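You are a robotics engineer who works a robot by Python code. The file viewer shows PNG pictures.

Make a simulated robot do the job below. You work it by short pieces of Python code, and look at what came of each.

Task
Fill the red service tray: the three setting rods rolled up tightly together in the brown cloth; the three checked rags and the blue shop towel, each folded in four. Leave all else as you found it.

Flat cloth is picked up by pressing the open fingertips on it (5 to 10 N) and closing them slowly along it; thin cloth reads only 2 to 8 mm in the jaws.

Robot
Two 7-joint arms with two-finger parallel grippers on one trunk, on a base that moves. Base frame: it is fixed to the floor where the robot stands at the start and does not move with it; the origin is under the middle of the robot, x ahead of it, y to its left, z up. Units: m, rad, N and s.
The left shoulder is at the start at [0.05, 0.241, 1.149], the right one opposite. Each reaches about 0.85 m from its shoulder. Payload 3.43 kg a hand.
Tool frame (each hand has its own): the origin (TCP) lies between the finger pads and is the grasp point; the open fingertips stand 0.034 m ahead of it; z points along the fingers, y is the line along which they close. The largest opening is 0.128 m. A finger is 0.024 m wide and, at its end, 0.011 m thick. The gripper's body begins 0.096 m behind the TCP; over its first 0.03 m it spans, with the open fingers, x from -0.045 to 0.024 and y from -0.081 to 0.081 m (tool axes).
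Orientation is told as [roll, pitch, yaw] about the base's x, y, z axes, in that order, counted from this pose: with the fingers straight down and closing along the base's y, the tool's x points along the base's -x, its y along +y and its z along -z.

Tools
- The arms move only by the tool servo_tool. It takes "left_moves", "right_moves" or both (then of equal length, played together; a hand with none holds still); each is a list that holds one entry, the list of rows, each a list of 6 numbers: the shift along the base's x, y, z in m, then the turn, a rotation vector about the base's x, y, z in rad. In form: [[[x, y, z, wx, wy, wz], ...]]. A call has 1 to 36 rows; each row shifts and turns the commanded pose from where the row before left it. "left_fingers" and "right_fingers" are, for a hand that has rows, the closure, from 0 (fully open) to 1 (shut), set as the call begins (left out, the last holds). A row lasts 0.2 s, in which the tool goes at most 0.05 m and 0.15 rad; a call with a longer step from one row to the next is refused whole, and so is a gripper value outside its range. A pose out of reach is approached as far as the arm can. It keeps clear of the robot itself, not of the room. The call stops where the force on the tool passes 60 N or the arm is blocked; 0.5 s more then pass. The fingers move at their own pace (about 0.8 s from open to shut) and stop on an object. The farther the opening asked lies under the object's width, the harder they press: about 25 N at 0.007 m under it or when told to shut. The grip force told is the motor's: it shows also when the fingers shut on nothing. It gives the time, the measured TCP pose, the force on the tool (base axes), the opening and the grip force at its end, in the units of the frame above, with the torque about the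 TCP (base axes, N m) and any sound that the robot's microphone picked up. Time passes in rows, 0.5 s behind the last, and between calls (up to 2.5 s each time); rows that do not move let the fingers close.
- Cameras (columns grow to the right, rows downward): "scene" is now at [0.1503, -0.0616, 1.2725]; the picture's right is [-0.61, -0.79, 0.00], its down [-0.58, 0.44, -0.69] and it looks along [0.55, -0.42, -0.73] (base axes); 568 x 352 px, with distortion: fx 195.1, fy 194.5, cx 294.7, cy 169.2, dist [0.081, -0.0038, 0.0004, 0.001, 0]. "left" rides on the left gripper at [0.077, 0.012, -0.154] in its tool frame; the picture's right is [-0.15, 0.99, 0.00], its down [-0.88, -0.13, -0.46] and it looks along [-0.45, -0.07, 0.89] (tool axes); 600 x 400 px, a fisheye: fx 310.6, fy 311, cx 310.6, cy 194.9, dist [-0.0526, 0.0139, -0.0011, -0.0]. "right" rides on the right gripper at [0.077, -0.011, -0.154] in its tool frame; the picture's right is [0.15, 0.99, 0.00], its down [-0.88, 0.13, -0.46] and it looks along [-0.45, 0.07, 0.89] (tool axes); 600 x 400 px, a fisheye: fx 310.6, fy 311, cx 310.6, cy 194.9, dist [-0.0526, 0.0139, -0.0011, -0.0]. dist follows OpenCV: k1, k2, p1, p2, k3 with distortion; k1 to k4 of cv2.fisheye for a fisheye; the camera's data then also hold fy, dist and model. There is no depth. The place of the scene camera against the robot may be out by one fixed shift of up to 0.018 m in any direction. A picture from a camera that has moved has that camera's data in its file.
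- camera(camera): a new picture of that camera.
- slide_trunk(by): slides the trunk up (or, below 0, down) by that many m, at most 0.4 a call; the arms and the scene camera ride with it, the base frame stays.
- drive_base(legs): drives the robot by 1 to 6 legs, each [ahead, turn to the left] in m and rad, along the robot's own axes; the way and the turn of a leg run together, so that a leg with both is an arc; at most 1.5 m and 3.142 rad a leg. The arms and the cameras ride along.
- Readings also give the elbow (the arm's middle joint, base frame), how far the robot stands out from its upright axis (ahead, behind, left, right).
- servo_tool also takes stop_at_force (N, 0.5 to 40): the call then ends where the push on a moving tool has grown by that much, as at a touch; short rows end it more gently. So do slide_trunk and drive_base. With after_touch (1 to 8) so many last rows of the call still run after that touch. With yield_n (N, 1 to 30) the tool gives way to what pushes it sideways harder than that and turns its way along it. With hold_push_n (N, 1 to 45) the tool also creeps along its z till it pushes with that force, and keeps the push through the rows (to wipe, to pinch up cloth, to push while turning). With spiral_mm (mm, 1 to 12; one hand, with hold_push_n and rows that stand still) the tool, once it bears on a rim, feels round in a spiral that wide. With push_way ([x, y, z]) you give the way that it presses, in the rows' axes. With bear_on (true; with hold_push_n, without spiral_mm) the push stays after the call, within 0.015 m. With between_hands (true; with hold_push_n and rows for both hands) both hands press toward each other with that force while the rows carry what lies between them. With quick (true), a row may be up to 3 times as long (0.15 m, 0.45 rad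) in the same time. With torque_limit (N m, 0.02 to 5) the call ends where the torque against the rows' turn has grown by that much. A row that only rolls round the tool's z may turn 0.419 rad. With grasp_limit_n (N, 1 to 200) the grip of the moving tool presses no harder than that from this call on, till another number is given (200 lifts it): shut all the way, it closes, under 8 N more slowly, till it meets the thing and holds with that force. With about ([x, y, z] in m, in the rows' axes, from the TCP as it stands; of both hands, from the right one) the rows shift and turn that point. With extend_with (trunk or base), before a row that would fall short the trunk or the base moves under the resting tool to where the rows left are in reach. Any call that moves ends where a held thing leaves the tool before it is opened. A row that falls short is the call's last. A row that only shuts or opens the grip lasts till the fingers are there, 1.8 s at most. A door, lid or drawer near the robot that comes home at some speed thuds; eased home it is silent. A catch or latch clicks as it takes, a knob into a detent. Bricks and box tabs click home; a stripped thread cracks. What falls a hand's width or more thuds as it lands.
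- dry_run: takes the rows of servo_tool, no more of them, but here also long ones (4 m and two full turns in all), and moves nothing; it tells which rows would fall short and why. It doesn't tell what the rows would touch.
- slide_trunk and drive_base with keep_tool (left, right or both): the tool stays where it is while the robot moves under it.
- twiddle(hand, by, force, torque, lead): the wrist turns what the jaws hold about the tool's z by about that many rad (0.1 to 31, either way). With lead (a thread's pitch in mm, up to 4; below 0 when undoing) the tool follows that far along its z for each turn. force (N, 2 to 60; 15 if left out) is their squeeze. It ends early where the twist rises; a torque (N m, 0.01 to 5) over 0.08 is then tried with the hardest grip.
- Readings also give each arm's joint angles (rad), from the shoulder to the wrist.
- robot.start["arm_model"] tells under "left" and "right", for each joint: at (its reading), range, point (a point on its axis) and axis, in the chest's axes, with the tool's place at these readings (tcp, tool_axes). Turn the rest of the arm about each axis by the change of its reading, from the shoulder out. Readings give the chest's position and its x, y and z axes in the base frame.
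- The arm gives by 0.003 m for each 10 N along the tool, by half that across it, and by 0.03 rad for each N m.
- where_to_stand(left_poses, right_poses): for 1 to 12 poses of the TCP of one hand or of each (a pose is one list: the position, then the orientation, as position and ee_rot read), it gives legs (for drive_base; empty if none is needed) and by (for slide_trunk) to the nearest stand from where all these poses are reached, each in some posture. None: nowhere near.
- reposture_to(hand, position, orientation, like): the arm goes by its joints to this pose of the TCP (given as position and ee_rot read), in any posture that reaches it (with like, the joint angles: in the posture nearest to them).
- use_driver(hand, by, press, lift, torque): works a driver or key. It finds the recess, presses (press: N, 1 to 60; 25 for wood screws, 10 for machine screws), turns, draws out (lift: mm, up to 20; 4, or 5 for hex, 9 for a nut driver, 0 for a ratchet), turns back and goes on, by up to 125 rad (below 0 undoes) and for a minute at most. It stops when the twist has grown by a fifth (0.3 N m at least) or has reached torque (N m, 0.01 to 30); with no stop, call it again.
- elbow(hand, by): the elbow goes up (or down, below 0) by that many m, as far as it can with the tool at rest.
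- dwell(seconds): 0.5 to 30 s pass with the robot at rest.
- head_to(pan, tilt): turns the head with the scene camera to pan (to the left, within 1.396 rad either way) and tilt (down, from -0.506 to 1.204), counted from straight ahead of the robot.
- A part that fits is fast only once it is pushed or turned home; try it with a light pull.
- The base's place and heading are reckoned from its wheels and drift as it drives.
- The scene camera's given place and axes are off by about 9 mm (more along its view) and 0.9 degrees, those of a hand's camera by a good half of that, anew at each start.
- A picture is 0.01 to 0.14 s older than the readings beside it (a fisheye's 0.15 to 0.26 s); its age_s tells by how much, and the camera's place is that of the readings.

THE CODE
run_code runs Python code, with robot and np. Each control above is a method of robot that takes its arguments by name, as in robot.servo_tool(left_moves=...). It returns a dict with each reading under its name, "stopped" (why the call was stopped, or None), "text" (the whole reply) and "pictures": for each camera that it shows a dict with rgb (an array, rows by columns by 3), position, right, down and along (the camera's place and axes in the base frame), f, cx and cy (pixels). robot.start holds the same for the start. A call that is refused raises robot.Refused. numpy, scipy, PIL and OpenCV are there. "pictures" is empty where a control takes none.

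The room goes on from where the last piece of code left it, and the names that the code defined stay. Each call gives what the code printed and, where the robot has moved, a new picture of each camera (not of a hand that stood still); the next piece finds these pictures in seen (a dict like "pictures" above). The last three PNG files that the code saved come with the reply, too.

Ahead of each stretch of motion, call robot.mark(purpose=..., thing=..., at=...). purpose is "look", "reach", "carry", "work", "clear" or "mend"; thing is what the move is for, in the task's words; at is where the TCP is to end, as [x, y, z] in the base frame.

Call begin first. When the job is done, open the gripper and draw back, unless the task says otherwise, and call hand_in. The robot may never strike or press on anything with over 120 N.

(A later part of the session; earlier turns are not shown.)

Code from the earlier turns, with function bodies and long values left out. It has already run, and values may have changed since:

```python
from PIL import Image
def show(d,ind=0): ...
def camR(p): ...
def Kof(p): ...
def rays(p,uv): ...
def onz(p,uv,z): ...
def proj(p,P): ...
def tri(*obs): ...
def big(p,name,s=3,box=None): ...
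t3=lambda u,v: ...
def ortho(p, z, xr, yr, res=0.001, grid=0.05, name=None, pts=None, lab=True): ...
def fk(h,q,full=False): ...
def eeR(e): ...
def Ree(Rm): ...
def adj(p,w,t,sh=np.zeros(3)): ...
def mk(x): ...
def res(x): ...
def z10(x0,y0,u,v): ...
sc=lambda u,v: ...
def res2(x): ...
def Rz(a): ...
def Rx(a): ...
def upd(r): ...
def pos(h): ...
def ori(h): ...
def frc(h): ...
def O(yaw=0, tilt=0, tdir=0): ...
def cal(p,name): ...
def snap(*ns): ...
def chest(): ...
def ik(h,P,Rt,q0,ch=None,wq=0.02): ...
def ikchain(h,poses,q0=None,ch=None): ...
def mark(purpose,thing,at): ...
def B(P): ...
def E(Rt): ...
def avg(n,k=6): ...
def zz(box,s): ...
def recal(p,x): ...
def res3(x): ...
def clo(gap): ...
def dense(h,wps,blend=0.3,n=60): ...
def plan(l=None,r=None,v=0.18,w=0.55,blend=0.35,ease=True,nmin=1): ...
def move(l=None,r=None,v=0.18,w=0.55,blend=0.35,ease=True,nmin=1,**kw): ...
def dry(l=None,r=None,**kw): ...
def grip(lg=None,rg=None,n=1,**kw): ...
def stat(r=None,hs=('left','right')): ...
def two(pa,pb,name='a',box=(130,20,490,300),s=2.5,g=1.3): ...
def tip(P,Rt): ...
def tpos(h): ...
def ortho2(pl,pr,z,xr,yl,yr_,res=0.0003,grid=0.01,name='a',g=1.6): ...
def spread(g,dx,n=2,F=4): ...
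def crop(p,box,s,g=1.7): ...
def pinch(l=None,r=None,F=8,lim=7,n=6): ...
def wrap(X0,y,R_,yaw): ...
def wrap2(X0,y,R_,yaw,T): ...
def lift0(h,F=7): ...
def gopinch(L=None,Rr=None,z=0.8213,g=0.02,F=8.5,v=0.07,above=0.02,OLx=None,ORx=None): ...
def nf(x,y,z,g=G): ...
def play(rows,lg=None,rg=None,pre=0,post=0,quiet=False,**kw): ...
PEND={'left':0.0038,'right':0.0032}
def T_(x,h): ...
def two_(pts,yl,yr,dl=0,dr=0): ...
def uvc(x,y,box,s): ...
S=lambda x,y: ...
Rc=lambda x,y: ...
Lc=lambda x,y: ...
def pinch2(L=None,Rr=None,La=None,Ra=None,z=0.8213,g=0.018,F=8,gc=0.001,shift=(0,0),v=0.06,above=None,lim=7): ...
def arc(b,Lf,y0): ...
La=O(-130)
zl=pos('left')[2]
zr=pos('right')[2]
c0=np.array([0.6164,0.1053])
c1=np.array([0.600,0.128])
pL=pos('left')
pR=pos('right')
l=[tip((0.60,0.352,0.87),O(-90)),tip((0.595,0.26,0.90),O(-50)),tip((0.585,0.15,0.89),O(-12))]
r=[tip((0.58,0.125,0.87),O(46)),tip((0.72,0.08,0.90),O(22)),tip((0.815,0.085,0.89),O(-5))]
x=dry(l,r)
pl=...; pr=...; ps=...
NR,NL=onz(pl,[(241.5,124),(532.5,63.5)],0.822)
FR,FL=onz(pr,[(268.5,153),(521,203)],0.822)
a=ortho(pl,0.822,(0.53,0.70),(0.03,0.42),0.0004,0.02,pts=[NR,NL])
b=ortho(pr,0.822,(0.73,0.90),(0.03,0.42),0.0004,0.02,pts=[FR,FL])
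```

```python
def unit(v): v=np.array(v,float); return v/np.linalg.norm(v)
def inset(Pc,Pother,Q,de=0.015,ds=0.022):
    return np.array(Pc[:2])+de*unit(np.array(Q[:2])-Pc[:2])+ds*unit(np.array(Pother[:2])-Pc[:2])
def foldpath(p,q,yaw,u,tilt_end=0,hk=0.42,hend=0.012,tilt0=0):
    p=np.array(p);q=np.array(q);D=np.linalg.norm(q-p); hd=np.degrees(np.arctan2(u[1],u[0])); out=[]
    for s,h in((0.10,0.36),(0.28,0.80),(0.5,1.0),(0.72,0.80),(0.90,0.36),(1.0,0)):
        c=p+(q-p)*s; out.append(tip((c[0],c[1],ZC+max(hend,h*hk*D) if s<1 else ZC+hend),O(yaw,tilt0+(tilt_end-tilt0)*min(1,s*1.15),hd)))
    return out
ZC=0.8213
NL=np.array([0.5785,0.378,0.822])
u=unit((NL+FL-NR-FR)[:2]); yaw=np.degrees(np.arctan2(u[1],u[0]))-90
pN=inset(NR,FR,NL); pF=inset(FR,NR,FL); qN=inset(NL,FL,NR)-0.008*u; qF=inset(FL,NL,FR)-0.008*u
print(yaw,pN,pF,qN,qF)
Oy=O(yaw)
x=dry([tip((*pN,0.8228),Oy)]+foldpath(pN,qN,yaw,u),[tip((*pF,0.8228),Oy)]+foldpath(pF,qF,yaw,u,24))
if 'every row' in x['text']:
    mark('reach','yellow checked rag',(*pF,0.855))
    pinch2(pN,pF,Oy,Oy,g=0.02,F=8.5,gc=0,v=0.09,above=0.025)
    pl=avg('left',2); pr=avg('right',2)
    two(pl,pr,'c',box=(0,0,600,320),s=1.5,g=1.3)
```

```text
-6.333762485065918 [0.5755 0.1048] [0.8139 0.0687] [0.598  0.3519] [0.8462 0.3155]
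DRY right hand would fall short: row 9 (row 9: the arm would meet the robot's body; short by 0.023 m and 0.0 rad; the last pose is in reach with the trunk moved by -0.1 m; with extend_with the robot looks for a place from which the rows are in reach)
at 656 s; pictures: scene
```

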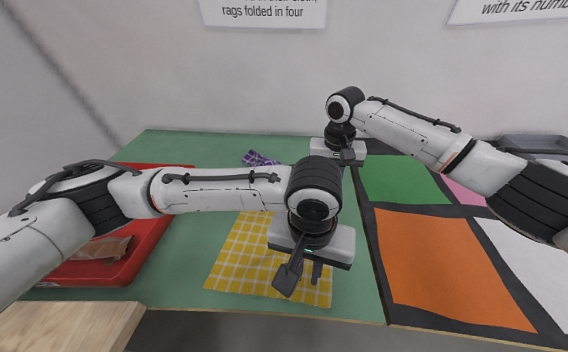

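```python
def foldpath(p,q,yaw,u,tilt_end=0,hk=0.42,hend=0.012,tilt0=0,tdir=None):
    p=np.array(p);q=np.array(q);D=np.linalg.norm(q-p); hd=np.degrees(np.arctan2(u[1],u[0])) if tdir is None else tdir; out=[]
    for s,h in((0.10,0.36),(0.28,0.80),(0.5,1.0),(0.72,0.80),(0.90,0.36),(1.0,0)):
        c=p+(q-p)*s; out.append(tip((c[0],c[1],ZC+max(hend,h*hk*D) if s<1 else ZC+hend),O(yaw,tilt0+(tilt_end-tilt0)*min(1,s*1.15),hd)))
    return out
for te,td in((32,None),(28,65),(34,70)):
    x=dry([tip((*pN,0.8228),Oy)]+foldpath(pN,qN,yaw,u),[tip((*pF,0.8228),Oy)]+foldpath(pF,qF,yaw,u,te,tdir=td,hend=0.014))
```

```text
DRY every row is in reach
DRY every row is in reach
DRY every row is in reach
at 656 s; pictures: scene
```

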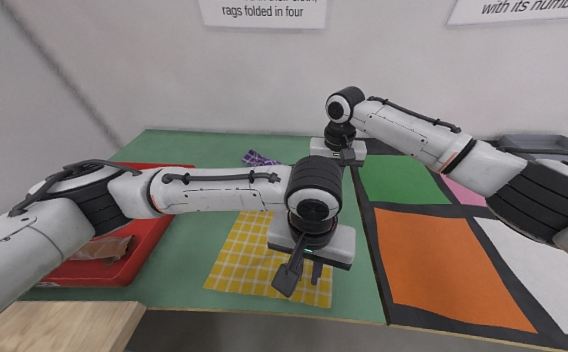

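```python
mark('reach','yellow checked rag',(*pF,0.855))
pinch2(pN,pF,Oy,Oy,g=0.02,F=8.5,gc=0,v=0.09,above=0.025)
pl=avg('left',2); pr=avg('right',2)
two(pl,pr,'c',box=(0,0,600,320),s=1.5,g=1.3)
```

```text
gaps before press [0.02, 0.02]
  | stops so far: 1, the hardest at 77 N
  l [0.5753 0.105  0.8558] z [ 0.01 -0.   -1.  ] F [ 1.  -1.3  8.4] gap 0.0 7.1 q [ 1.12  0.1  -1.54  1.8   1.13 -1.66  1.57]
  r [0.814  0.0698 0.8555] z [ 0.01  0.   -1.  ] F [-2.1 -0.   8. ] gap 0.0 2.4 q [ 1.19  0.22 -1.28  1.08  1.15 -1.56  0.92]
at 665 s; pictures: scene, right, left, c.png
```

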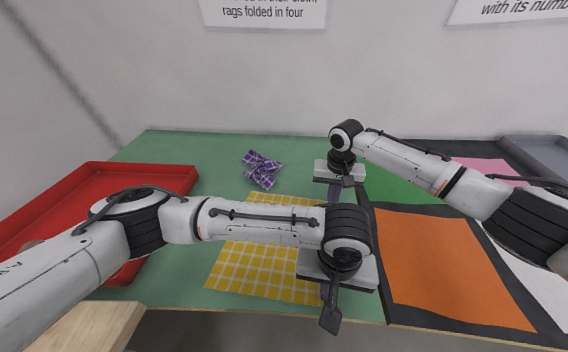

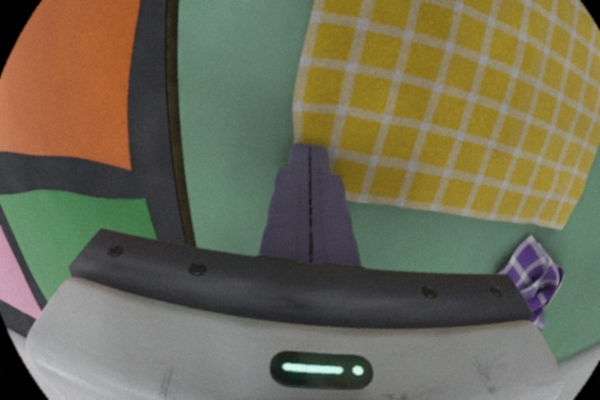

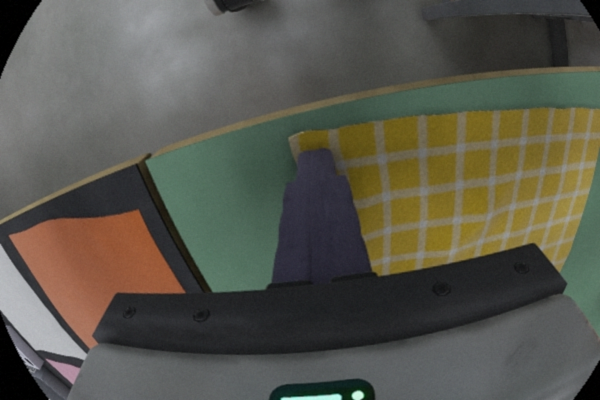

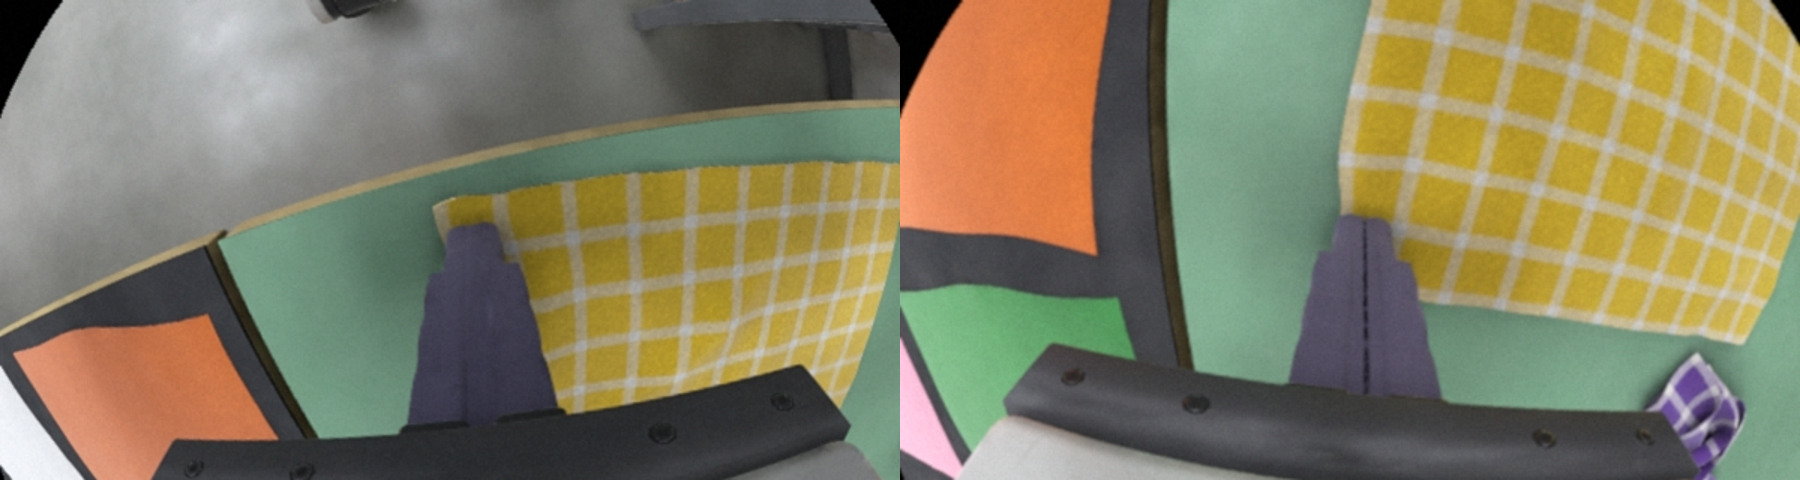

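```python
mark('mend','yellow checked rag',(*pF,0.855))
a=ortho(pl,0.822,(0.53,0.65),(0.05,0.20),0.0002,0.01); b=ortho(pr,0.822,(0.75,0.87),(0.02,0.17),0.0002,0.01)
Image.fromarray(np.hstack([a,b])).save('a.png')
pN=inset(NR,FR,NL,0.028,0.02); pF=inset(FR,NR,FL,0.028,0.02)
move(l=[tip((*(pN-0.008*u),ZC+0.008),Oy),tip((*pN,ZC+0.009),Oy)],r=[tip((*(pF-0.008*u),ZC+0.008),Oy),tip((*pF,ZC+0.009),Oy)],v=0.06,quiet=True)
pinch2(pN,pF,Oy,Oy,g=0.038,F=9,gc=0,v=0.05)
pl=avg('left',2); pr=avg('right',2)
two(pl,pr,'c',box=(0,0,600,320),s=1.5,g=1.3)
```

```text
STOPPED stopped in row 3 (left hand): the held thing left the tool; the commanded pose is now the measured one
  | stops so far: 1, the hardest at 77 N / stopped in row 3 (left hand): the held thing left the tool; the commanded pose is now the measured one
  l [0.5749 0.1154 0.8642] z [-0.  0. -1.] F [ 1.7 -3.3 -0.6] gap 0.0 6.3 q [ 1.13  0.13 -1.52  1.84  1.15 -1.68  1.57]
  r [0.8165 0.0777 0.8611] z [ 0. -0. -1.] F [-1.4  0.9  0.7] gap 0.0 0.1 q [ 1.21  0.19 -1.28  1.06  1.15 -1.57  0.92]
gaps before press [0.038, 0.038]
  | stops so far: 1, the hardest at 77 N
  l [0.5739 0.1175 0.8557] z [ 0. -0. -1.] F [-0.6 -1.4  9.8] gap 0.003 7.9 q [ 1.11  0.14 -1.53  1.84  1.12 -1.66  1.56]
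  r [0.8177 0.0819 0.8554] z [ 0.01  0.   -1.  ] F [0.3 1.7 9.5] gap 0.0028 10.7 q [ 1.2   0.17 -1.28  1.03  1.14 -1.56  0.92]
at 672 s; pictures: scene, right, left, a.png, c.png
```

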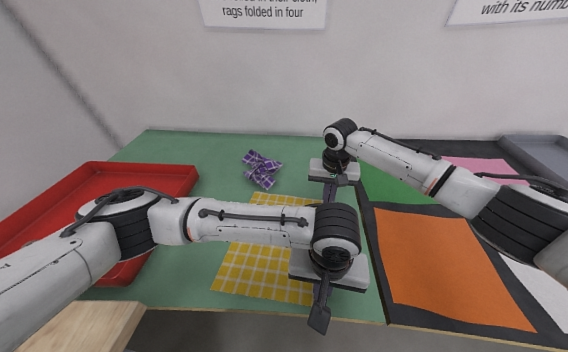

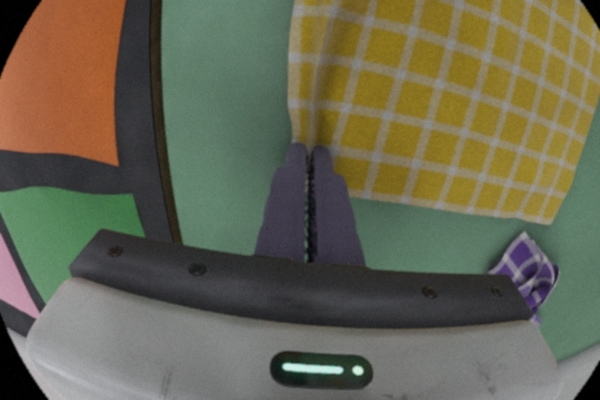

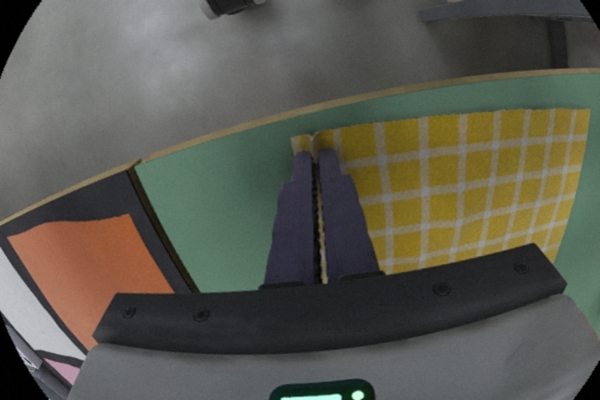

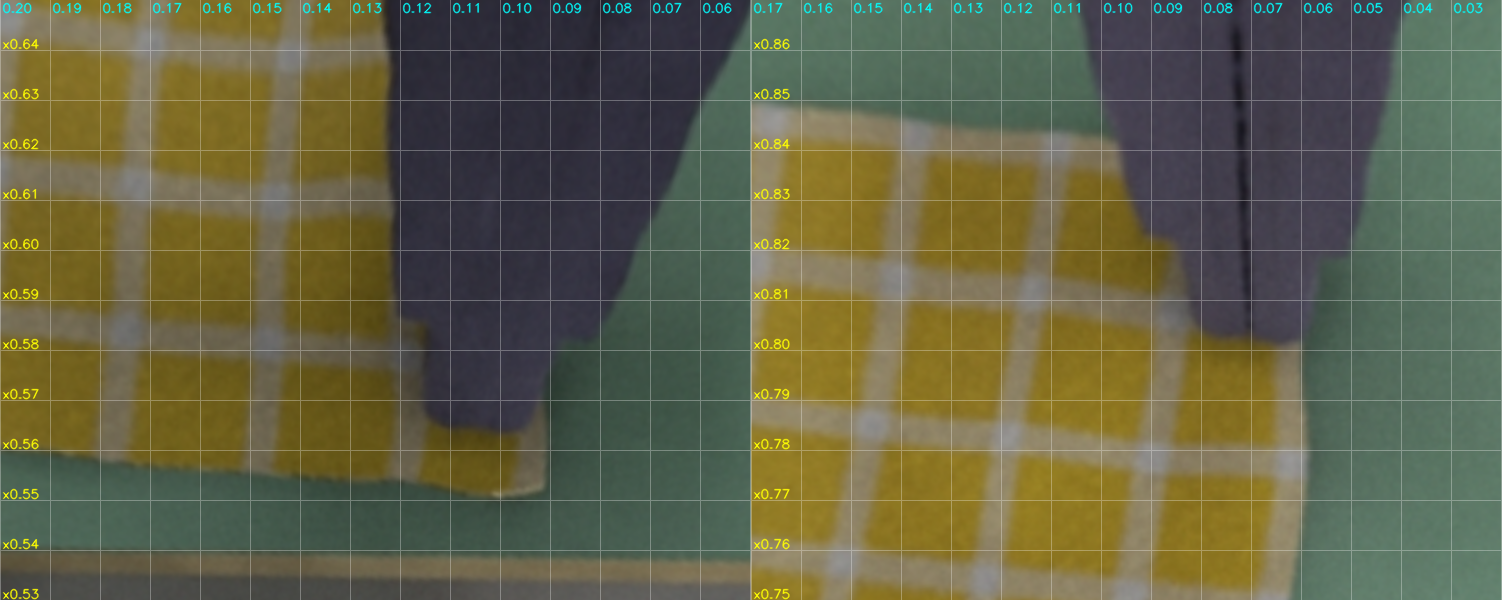

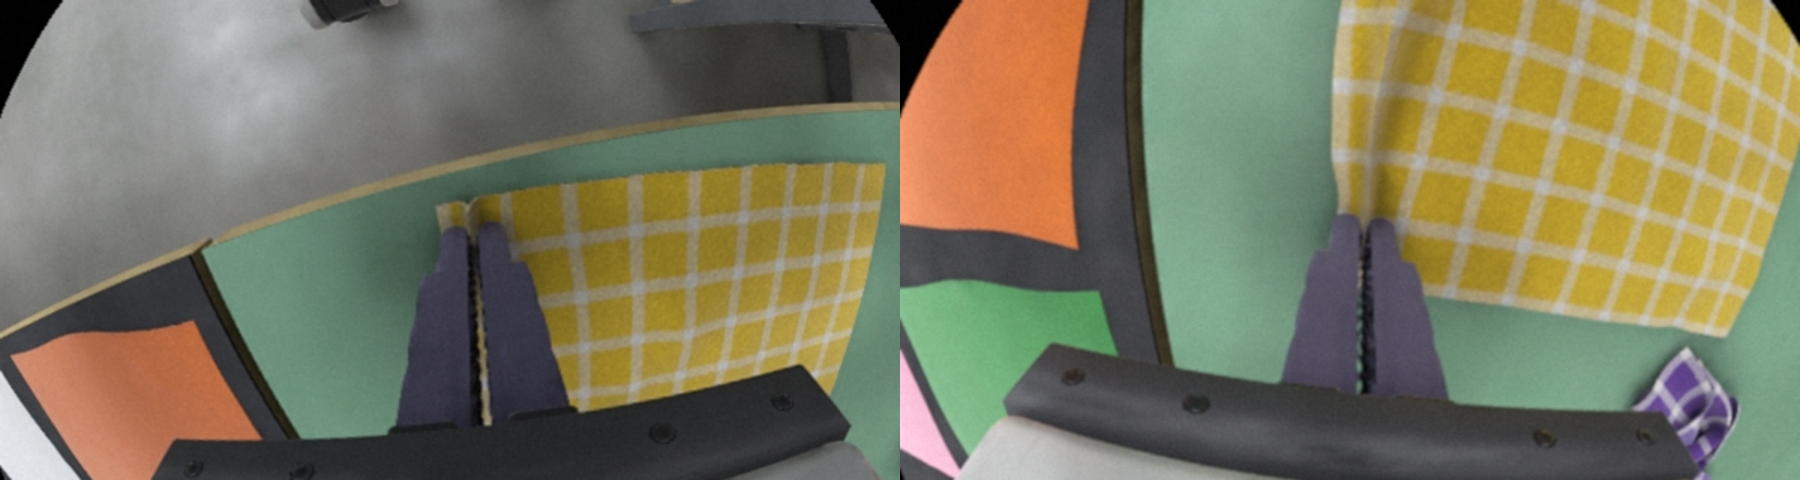

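```python
NL=onz(pl,[(589,109)],0.822)[0]; FL=onz(pr,[(551.5,224)],0.822)[0]; print(NL,FL)
a=ortho(pl,0.822,(0.53,0.70),(0.03,0.42),0.0004,0.02,pts=[NL]); b=ortho(pr,0.822,(0.73,0.90),(0.03,0.42),0.0004,0.02,pts=[FL])
Image.fromarray(np.vstack([b,a])).save('a.png')
qN=inset(NL,FL,NR,0.026,0.022); qF=inset(FL,NL,FR,0.026,0.024)
l=foldpath(pos('left')[:2],qN,yaw,u); r=foldpath(pos('right')[:2],qF,yaw,u,29,tdir=72,hend=0.014)
x=dry(l,r)
if 'every row' in x['text']:
    mark('work','yellow checked rag',(*qF,0.87))
    move(l=l,r=r,v=0.13,blend=0.45,post=1)
    pl=avg('left',2); pr=avg('right',2); ps=avg('scene',3)
    two(pl,pr,'c',box=(0,0,600,320),s=1.5,g=1.3)
    a=ortho(ps,0.823,(0.54,0.94),(0.03,0.45),0.0005,0.02); Image.fromarray(np.clip(a*1.3,0,255).astype(np.uint8)).save('b.png')
```

```text
[0.575  0.3617 0.822 ] [0.8672 0.3217 0.822 ]
DRY every row is in reach
  | stops so far: 1, the hardest at 77 N
  l [0.5953 0.3332 0.8657] z [-0.01  0.01 -1.  ] F [ 1.4 -2.5  0.8] gap 0.0028 8.2 q [ 1.12  0.87 -1.47  2.2   1.2  -1.55  1.22]
  r [0.8344 0.2826 0.8623] z [ 0.14  0.46 -0.88] F [-2.   0.4 -0.2] gap 0.0028 10.4 q [ 1.11 -0.12 -1.13  0.82  1.14 -1.13  0.87]
at 675 s; pictures: scene, right, left, a.png, c.png, b.png
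```

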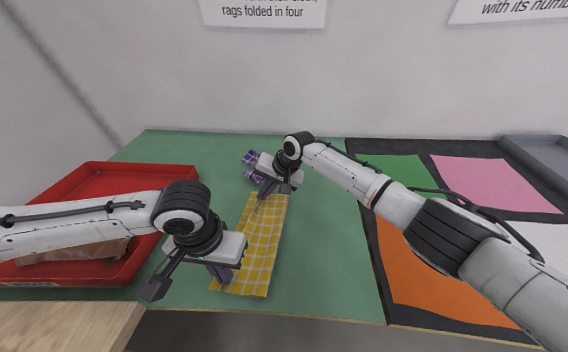

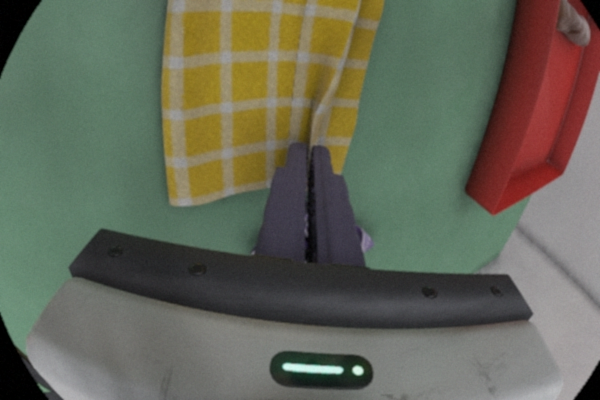

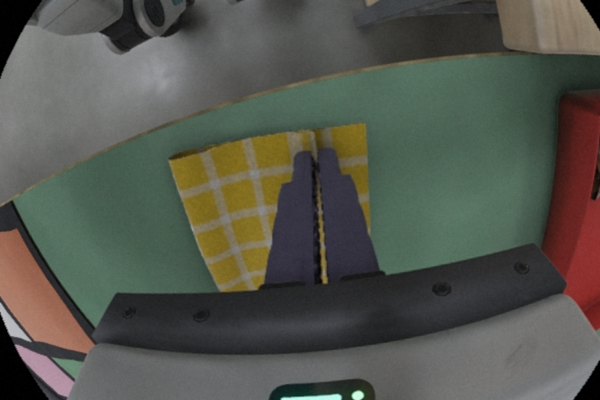

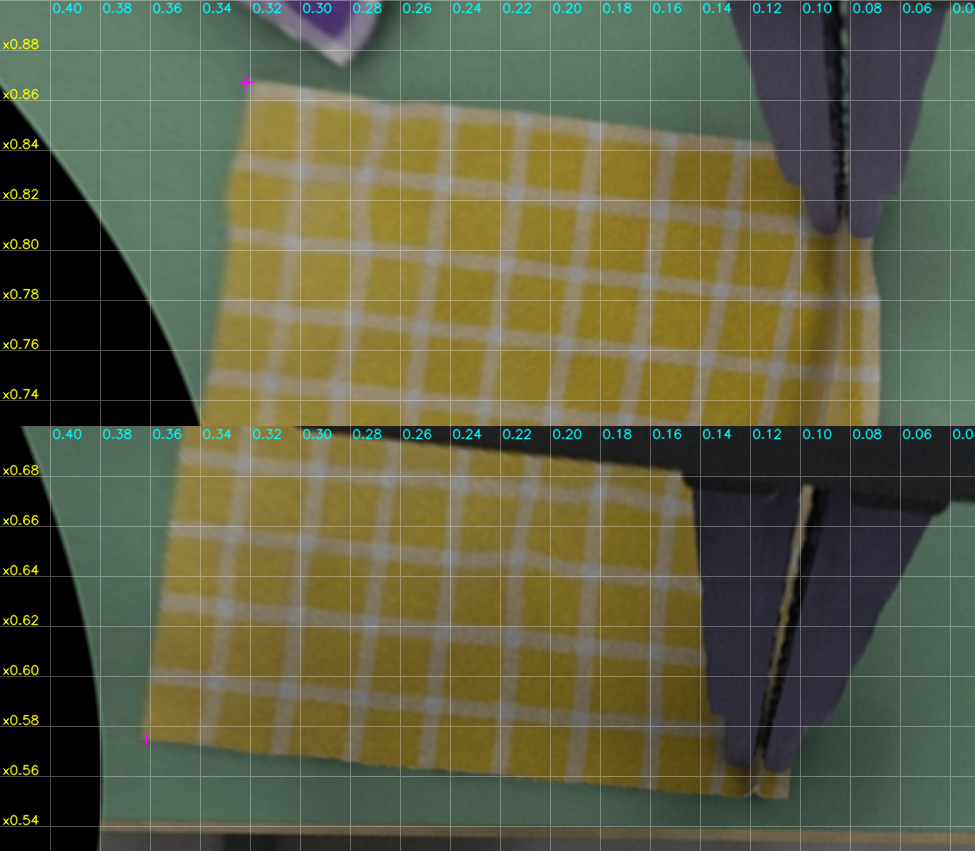

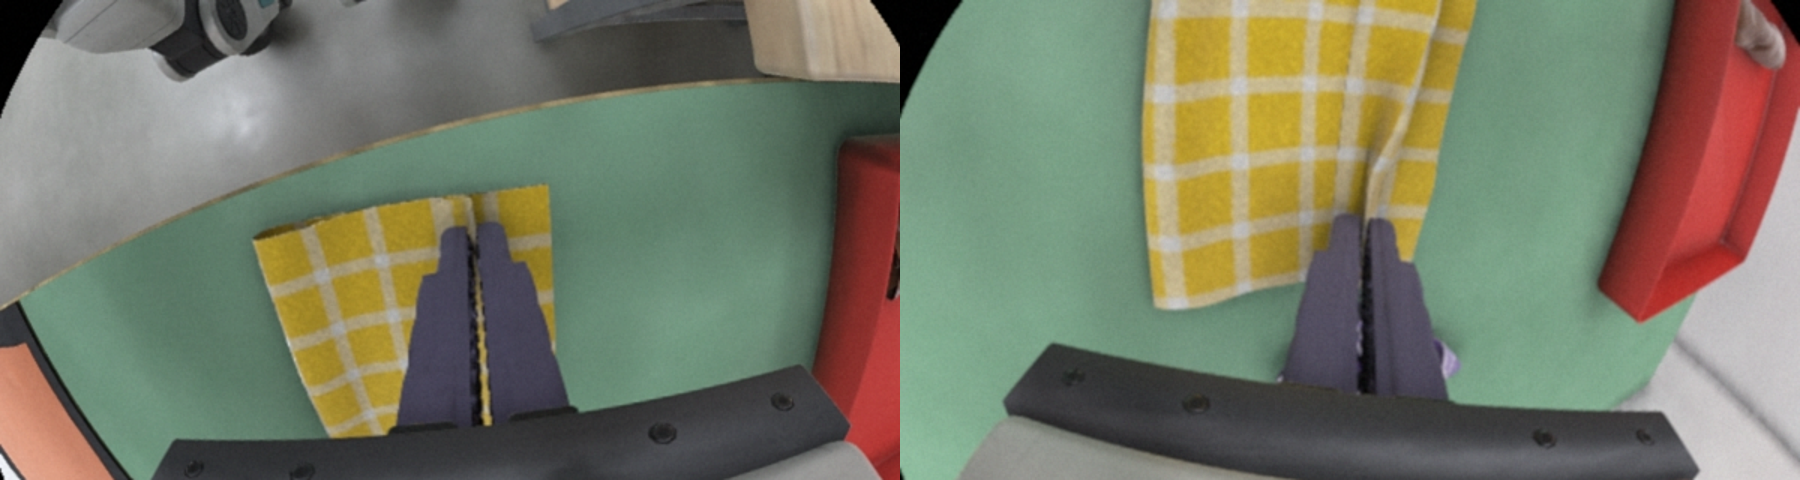

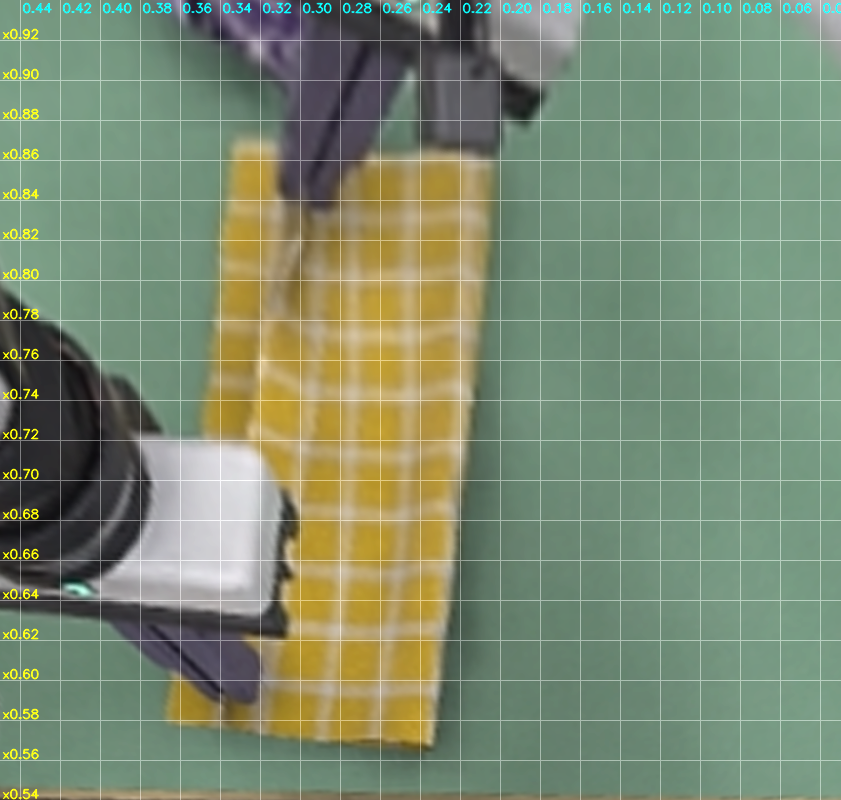

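```python
mark('clear','yellow checked rag',(0.60,0.35,0.90))
grip(lg=0.016,rg=0.016,n=2,quiet=True,grasp_limit_n=14)
tl=tpos('left') if 'tpos' in globals() else None
def tipof(h): return pos(h)+0.034*ori(h)[:,2]
tl,tr=tipof('left'),tipof('right'); U=np.r_[u,0]; Zv=np.array([0,0,1.])
l=[tip(tl+0.028*U+0.002*Zv,ori('left')),tip(tl+0.045*U+0.05*Zv,O(-20)),tip((0.60,0.39,0.90),O(-60)),tip((0.605,0.37,0.895),O(-96))]
r=[tip(tr+0.028*U+0.002*Zv,ori('right')),tip(tr+0.03*U+0.055*Zv,O(0,26,72)),tip((0.72,0.21,0.91),O(45,12,72)),tip((0.60,0.215,0.895),O(84))]
x=dry(l,r)
if 'every row' in x['text']:
    move(l=l,r=r,v=0.15,w=0.7,blend=0.35,post=1)
    pl=avg('left',3); pr=avg('right',3); ps=avg('scene',3)
    a=ortho(pl,0.824,(0.54,0.90),(0.28,0.42),0.0004,0.02); b=ortho(pr,0.824,(0.54,0.90),(0.16,0.30),0.0004,0.02); c=ortho(ps,0.824,(0.54,0.90),(0.16,0.42),0.0004,0.02)
    Image.fromarray(np.clip(np.hstack([a,b,c])*1.3,0,255).astype(np.uint8)).save('a.png')
```

```text
DRY every row is in reach
  | stops so far: 1, the hardest at 77 N
  l [0.6052 0.3696 0.9289] z [-0.  0. -1.] F [ 1.   1.5 -1.1] gap 0.0159 0.1 q [ 1.26  1.   -1.39  2.24  1.4  -1.61 -0.45]
  r [0.6003 0.2147 0.9288] z [ 0. -0. -1.] F [-0.2  0.6 -0.1] gap 0.0156 0.0 q [ 1.27  0.05 -1.44  1.75  1.29 -1.74  0.18]
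at 680 s; pictures: scene, right, left, a.png
```

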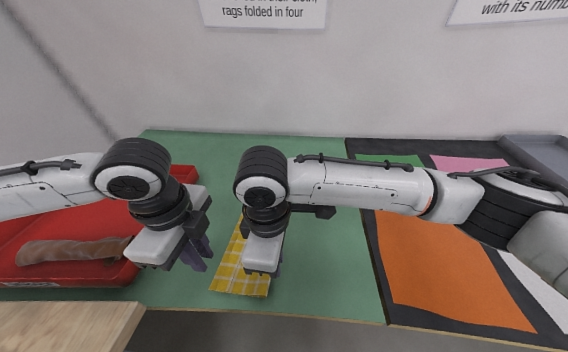

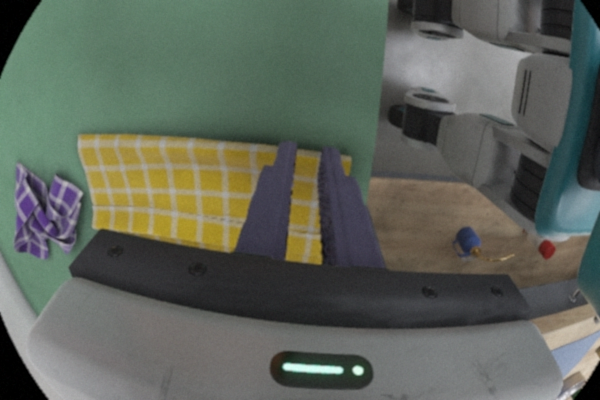

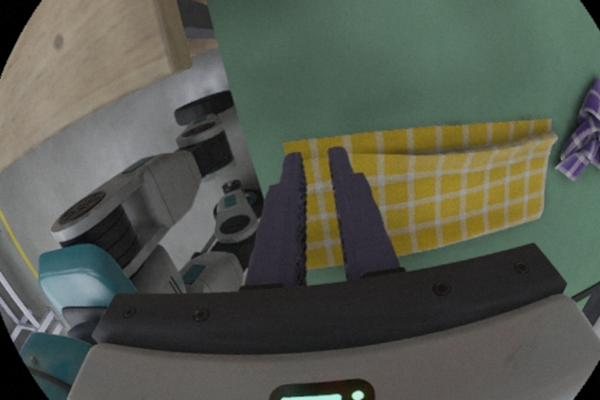

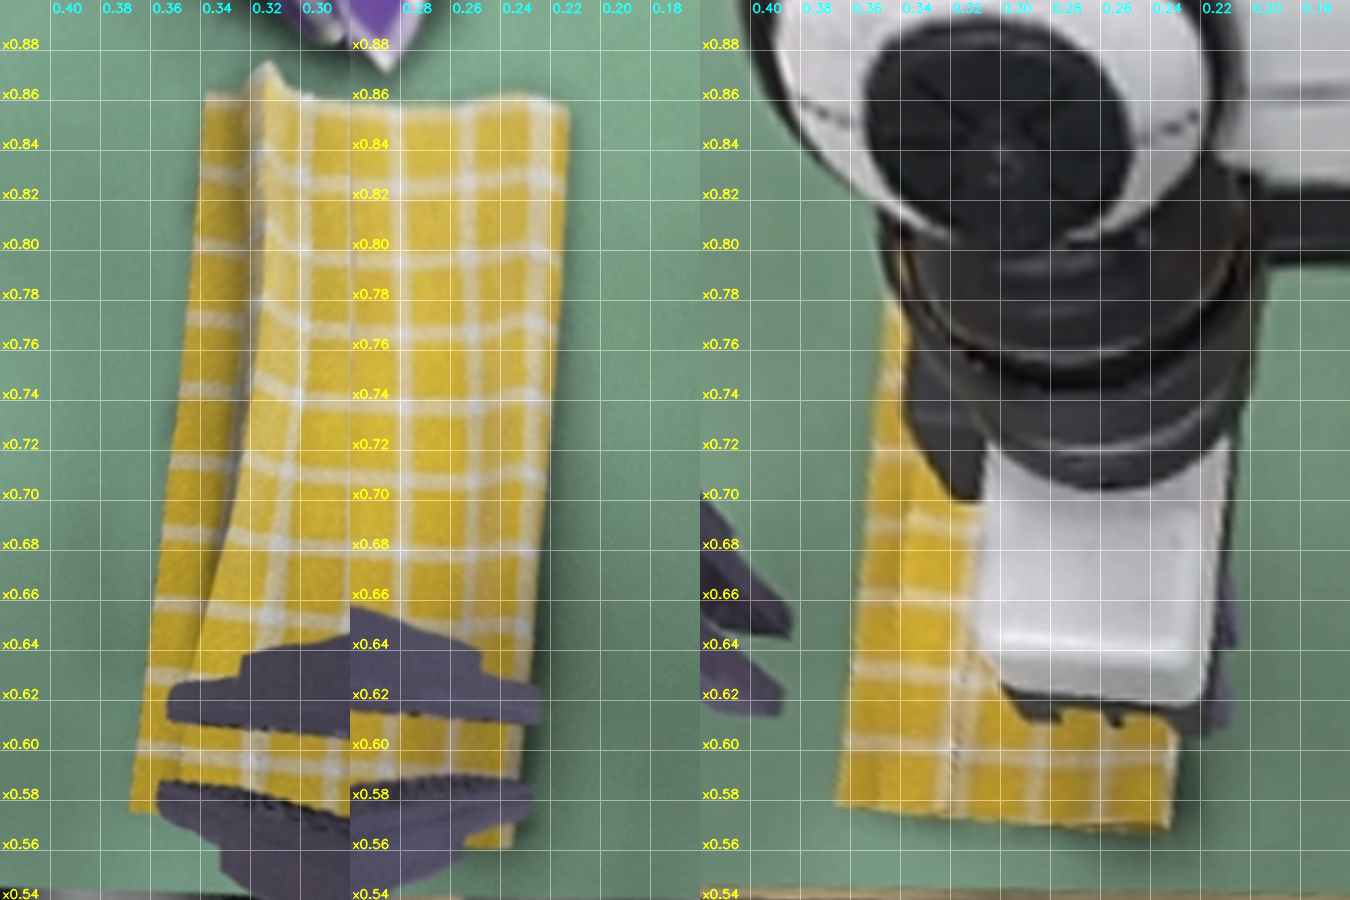

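```python
pl=avg('left',8); pr=avg('right',8)
Image.fromarray(crop(pl,(270,100,570,230),6,1.4)).save('a.png')
Image.fromarray(crop(pr,(70,120,370,270),6,1.4)).save('b.png')
```

```text
at 680 s; pictures: a.png, b.png
```

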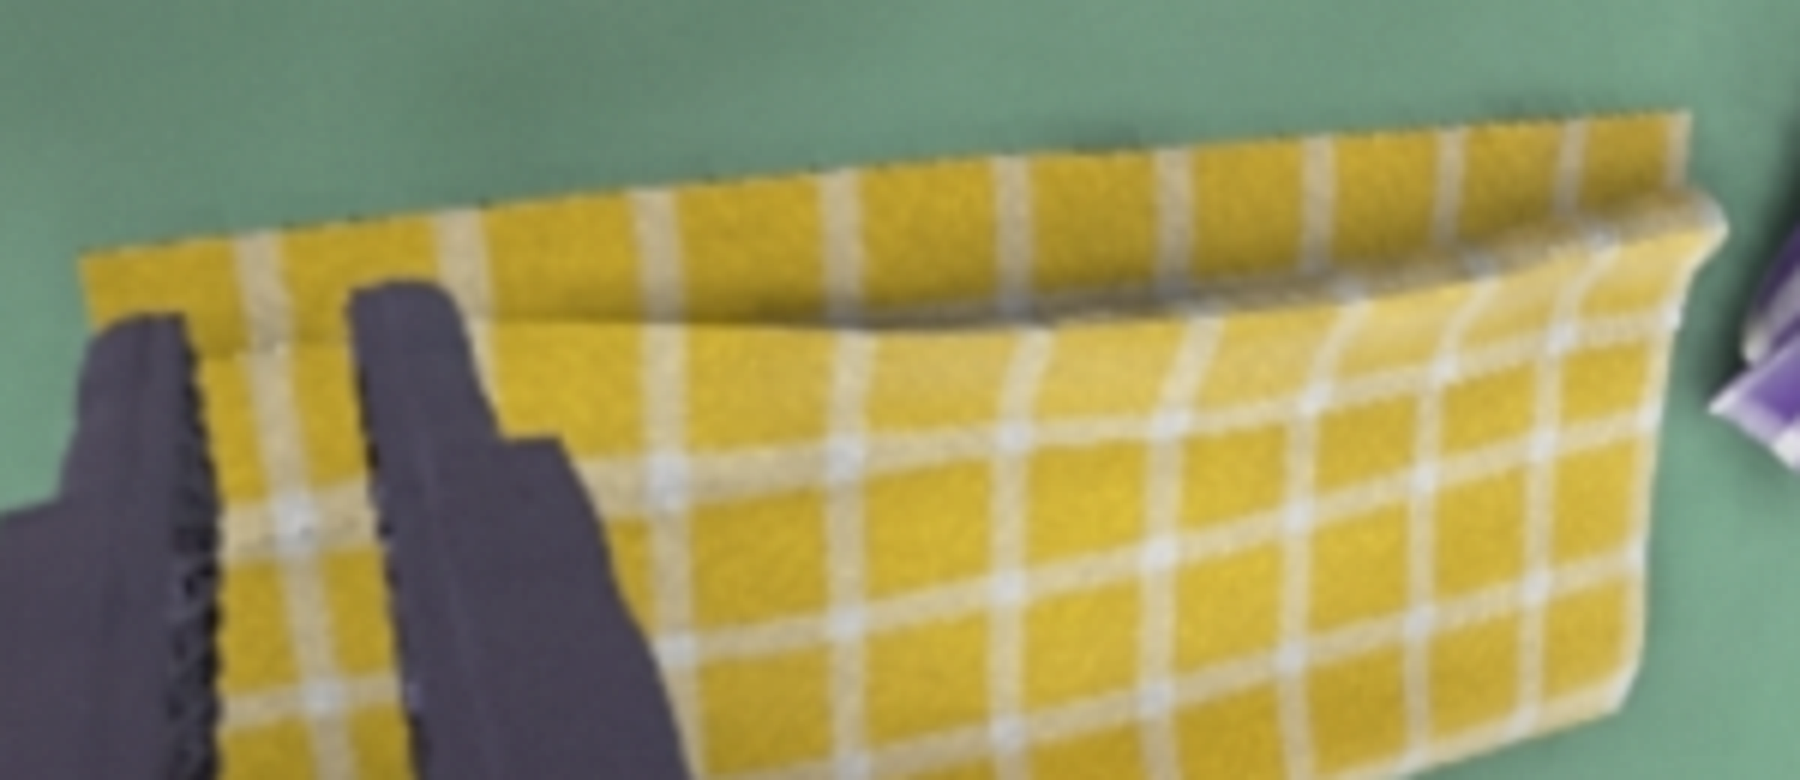

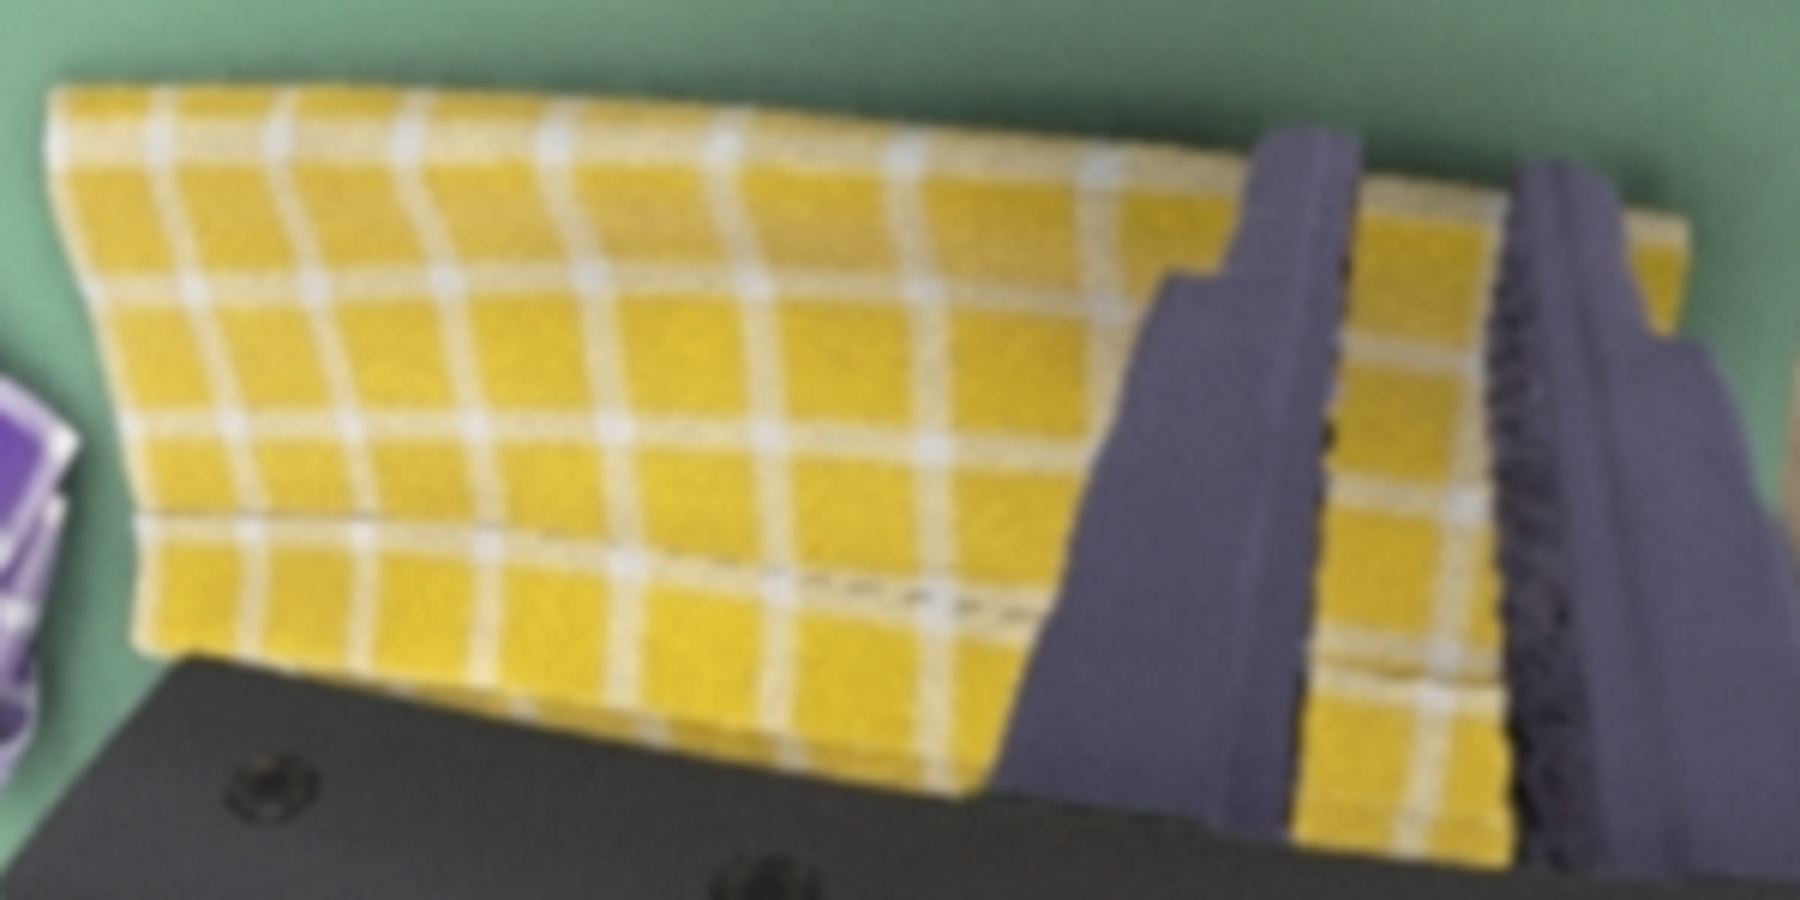

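```python
mark('mend','yellow checked rag',(0.612,0.39,0.857))
Rh=O(84,20,84); Lh=O(-96)
l=[tip((0.612,0.345,0.86),Lh),tip((0.612,0.333,0.8275),Lh)]
r=[tip((0.603,0.25,0.865),O(84,15,84)),tip((0.604,0.262,0.8295),Rh)]
x=dry(l,r)
if 'every row' in x['text']:
    move(l=l,r=r,v=0.07,blend=0.3,lg=0,rg=0,grasp_limit_n=200,pre=1)
    play({'left':np.zeros((4,6)),'right':np.zeros((4,6))},hold_push_n=5); PEND['left']=0;PEND['right']=0
    pL=pos('left')
    rows=plan(l=[(pL+0.055*U+np.array([0,0,-0.001]),Lh)],v=0.05,ease=False); rr=np.zeros_like(rows['left']); rr[0,2]=-0.0015; rows['right']=rr
    play(rows); PEND['left']=0.0003*max(0,frc('left')[2]); PEND['right']=0.0003*max(0,frc('right')[2])
    move(l=[tip(tipof('left')+np.array([0.03,0.01,0.05]),Lh)],v=0.1,post=3,quiet=True)
    pl=avg('left',4); big(pl,'a',3,box=(200,50,600,300))
```

```text
DRY every row is in reach
  | stops so far: 1, the hardest at 77 N
  l [0.6118 0.3337 0.861 ] z [ 0.  0. -1.] F [ 1.2 -2.3  2.5] gap 0.0 19.0 q [ 1.17  0.86 -1.51  2.14  1.21 -1.51 -0.38]
  r [0.6031 0.2511 0.8613] z [ 0.03  0.34 -0.94] F [-1.7 -0.7 -0.9] gap 0.0 19.2 q [ 1.06  0.19 -1.46  1.82  1.05 -1.34  0.09]
  | stops so far: 1, the hardest at 77 N
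  l [0.6115 0.3334 0.8591] z [ 0.  0. -1.] F [ 0.7 -2.7  2.6] gap 0.0 19.8 q [ 1.16  0.86 -1.52  2.14  1.21 -1.5  -0.38]
  r [0.6034 0.253  0.8576] z [ 0.03  0.34 -0.94] F [-1.8 -1.   4.7] gap 0.0 19.8 q [ 1.05  0.19 -1.47  1.8   1.04 -1.34  0.09]
  | stops so far: 1, the hardest at 77 N
  l [0.6175 0.3879 0.8585] z [ 0. -0. -1.] F [ 2.6 -1.7  1. ] gap 0.0 19.5 q [ 1.15  1.02 -1.5   2.14  1.23 -1.45 -0.54]
  r [0.6035 0.2531 0.8575] z [ 0.03  0.34 -0.94] F [-2.3 -0.9  6.9] gap 0.0 19.3 q [ 1.05  0.19 -1.47  1.8   1.04 -1.33  0.09]
at 687 s; pictures: scene, right, left, a.png
```

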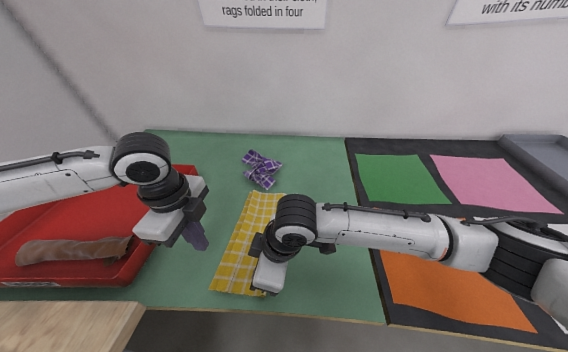

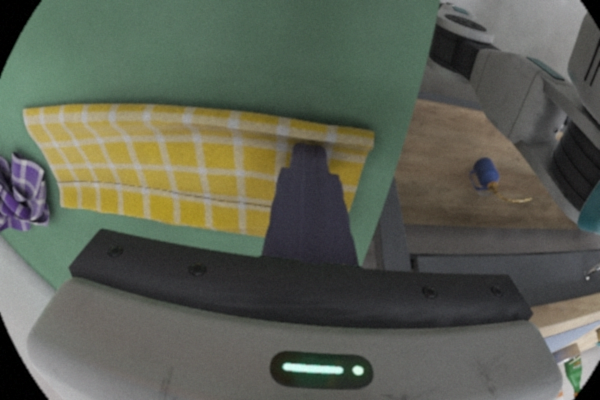

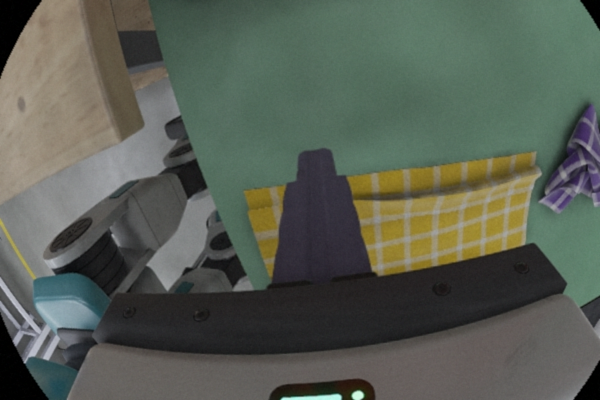

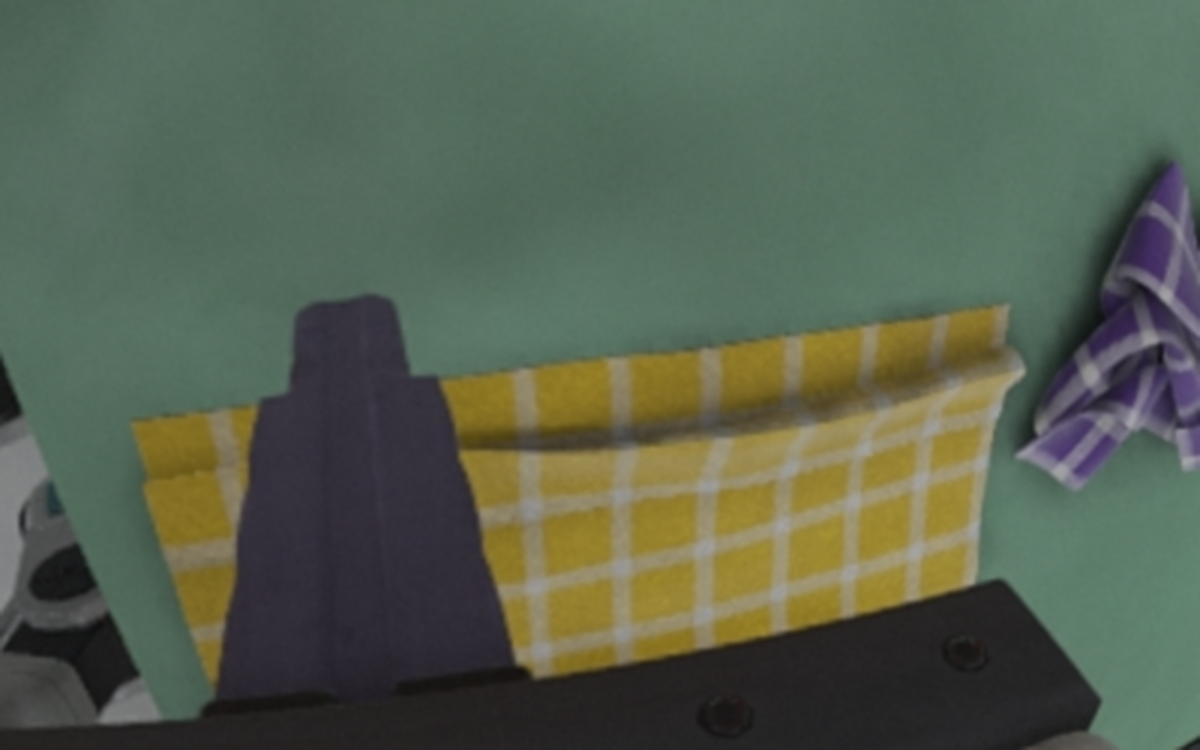

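```python
move(l=[tip((0.612,0.335,0.85),Lh),tip((0.612,0.334,0.8225),Lh)],v=0.08,blend=0.3,post=2)
f0=frc('left')[2]
pL=pos('left'); PEND['left']=0
play(plan(l=[(pL+0.052*U+np.array([0,0,-0.0012]),Lh)],v=0.04,ease=False),post=1)
pl1=snap('left'); pr1=snap('right')
PEND['left']=0.0003*max(0,frc('left')[2]-2)
move(l=[tip(tipof('left')+np.array([0.0,0.005,0.02]),Lh),tip(tipof('left')+np.array([0.12,0.0,0.05]),Lh)],v=0.12,post=3,quiet=True)
pl=avg('left',4); pr=avg('right',4); two(pl,pr,'a',box=(0,50,600,300),s=1.5); two(pl1,pr1,'b',box=(0,50,600,300),s=1.5)
```

```text
| stops so far: 1, the hardest at 77 N
  l [0.6115 0.3335 0.8574] z [ 0.  0. -1.] F [2.  0.3 4.1] gap 0.0 19.5 q [ 1.16  0.86 -1.52  2.14  1.2  -1.5  -0.38]
  | stops so far: 1, the hardest at 77 N
  l [0.6175 0.3857 0.8547] z [-0.01 -0.01 -1.  ] F [ 0.  -1.4  0.6] gap 0.0 19.7 q [ 1.15  1.02 -1.5   2.13  1.23 -1.44 -0.54]
at 693 s; pictures: scene, left, a.png, b.png
```

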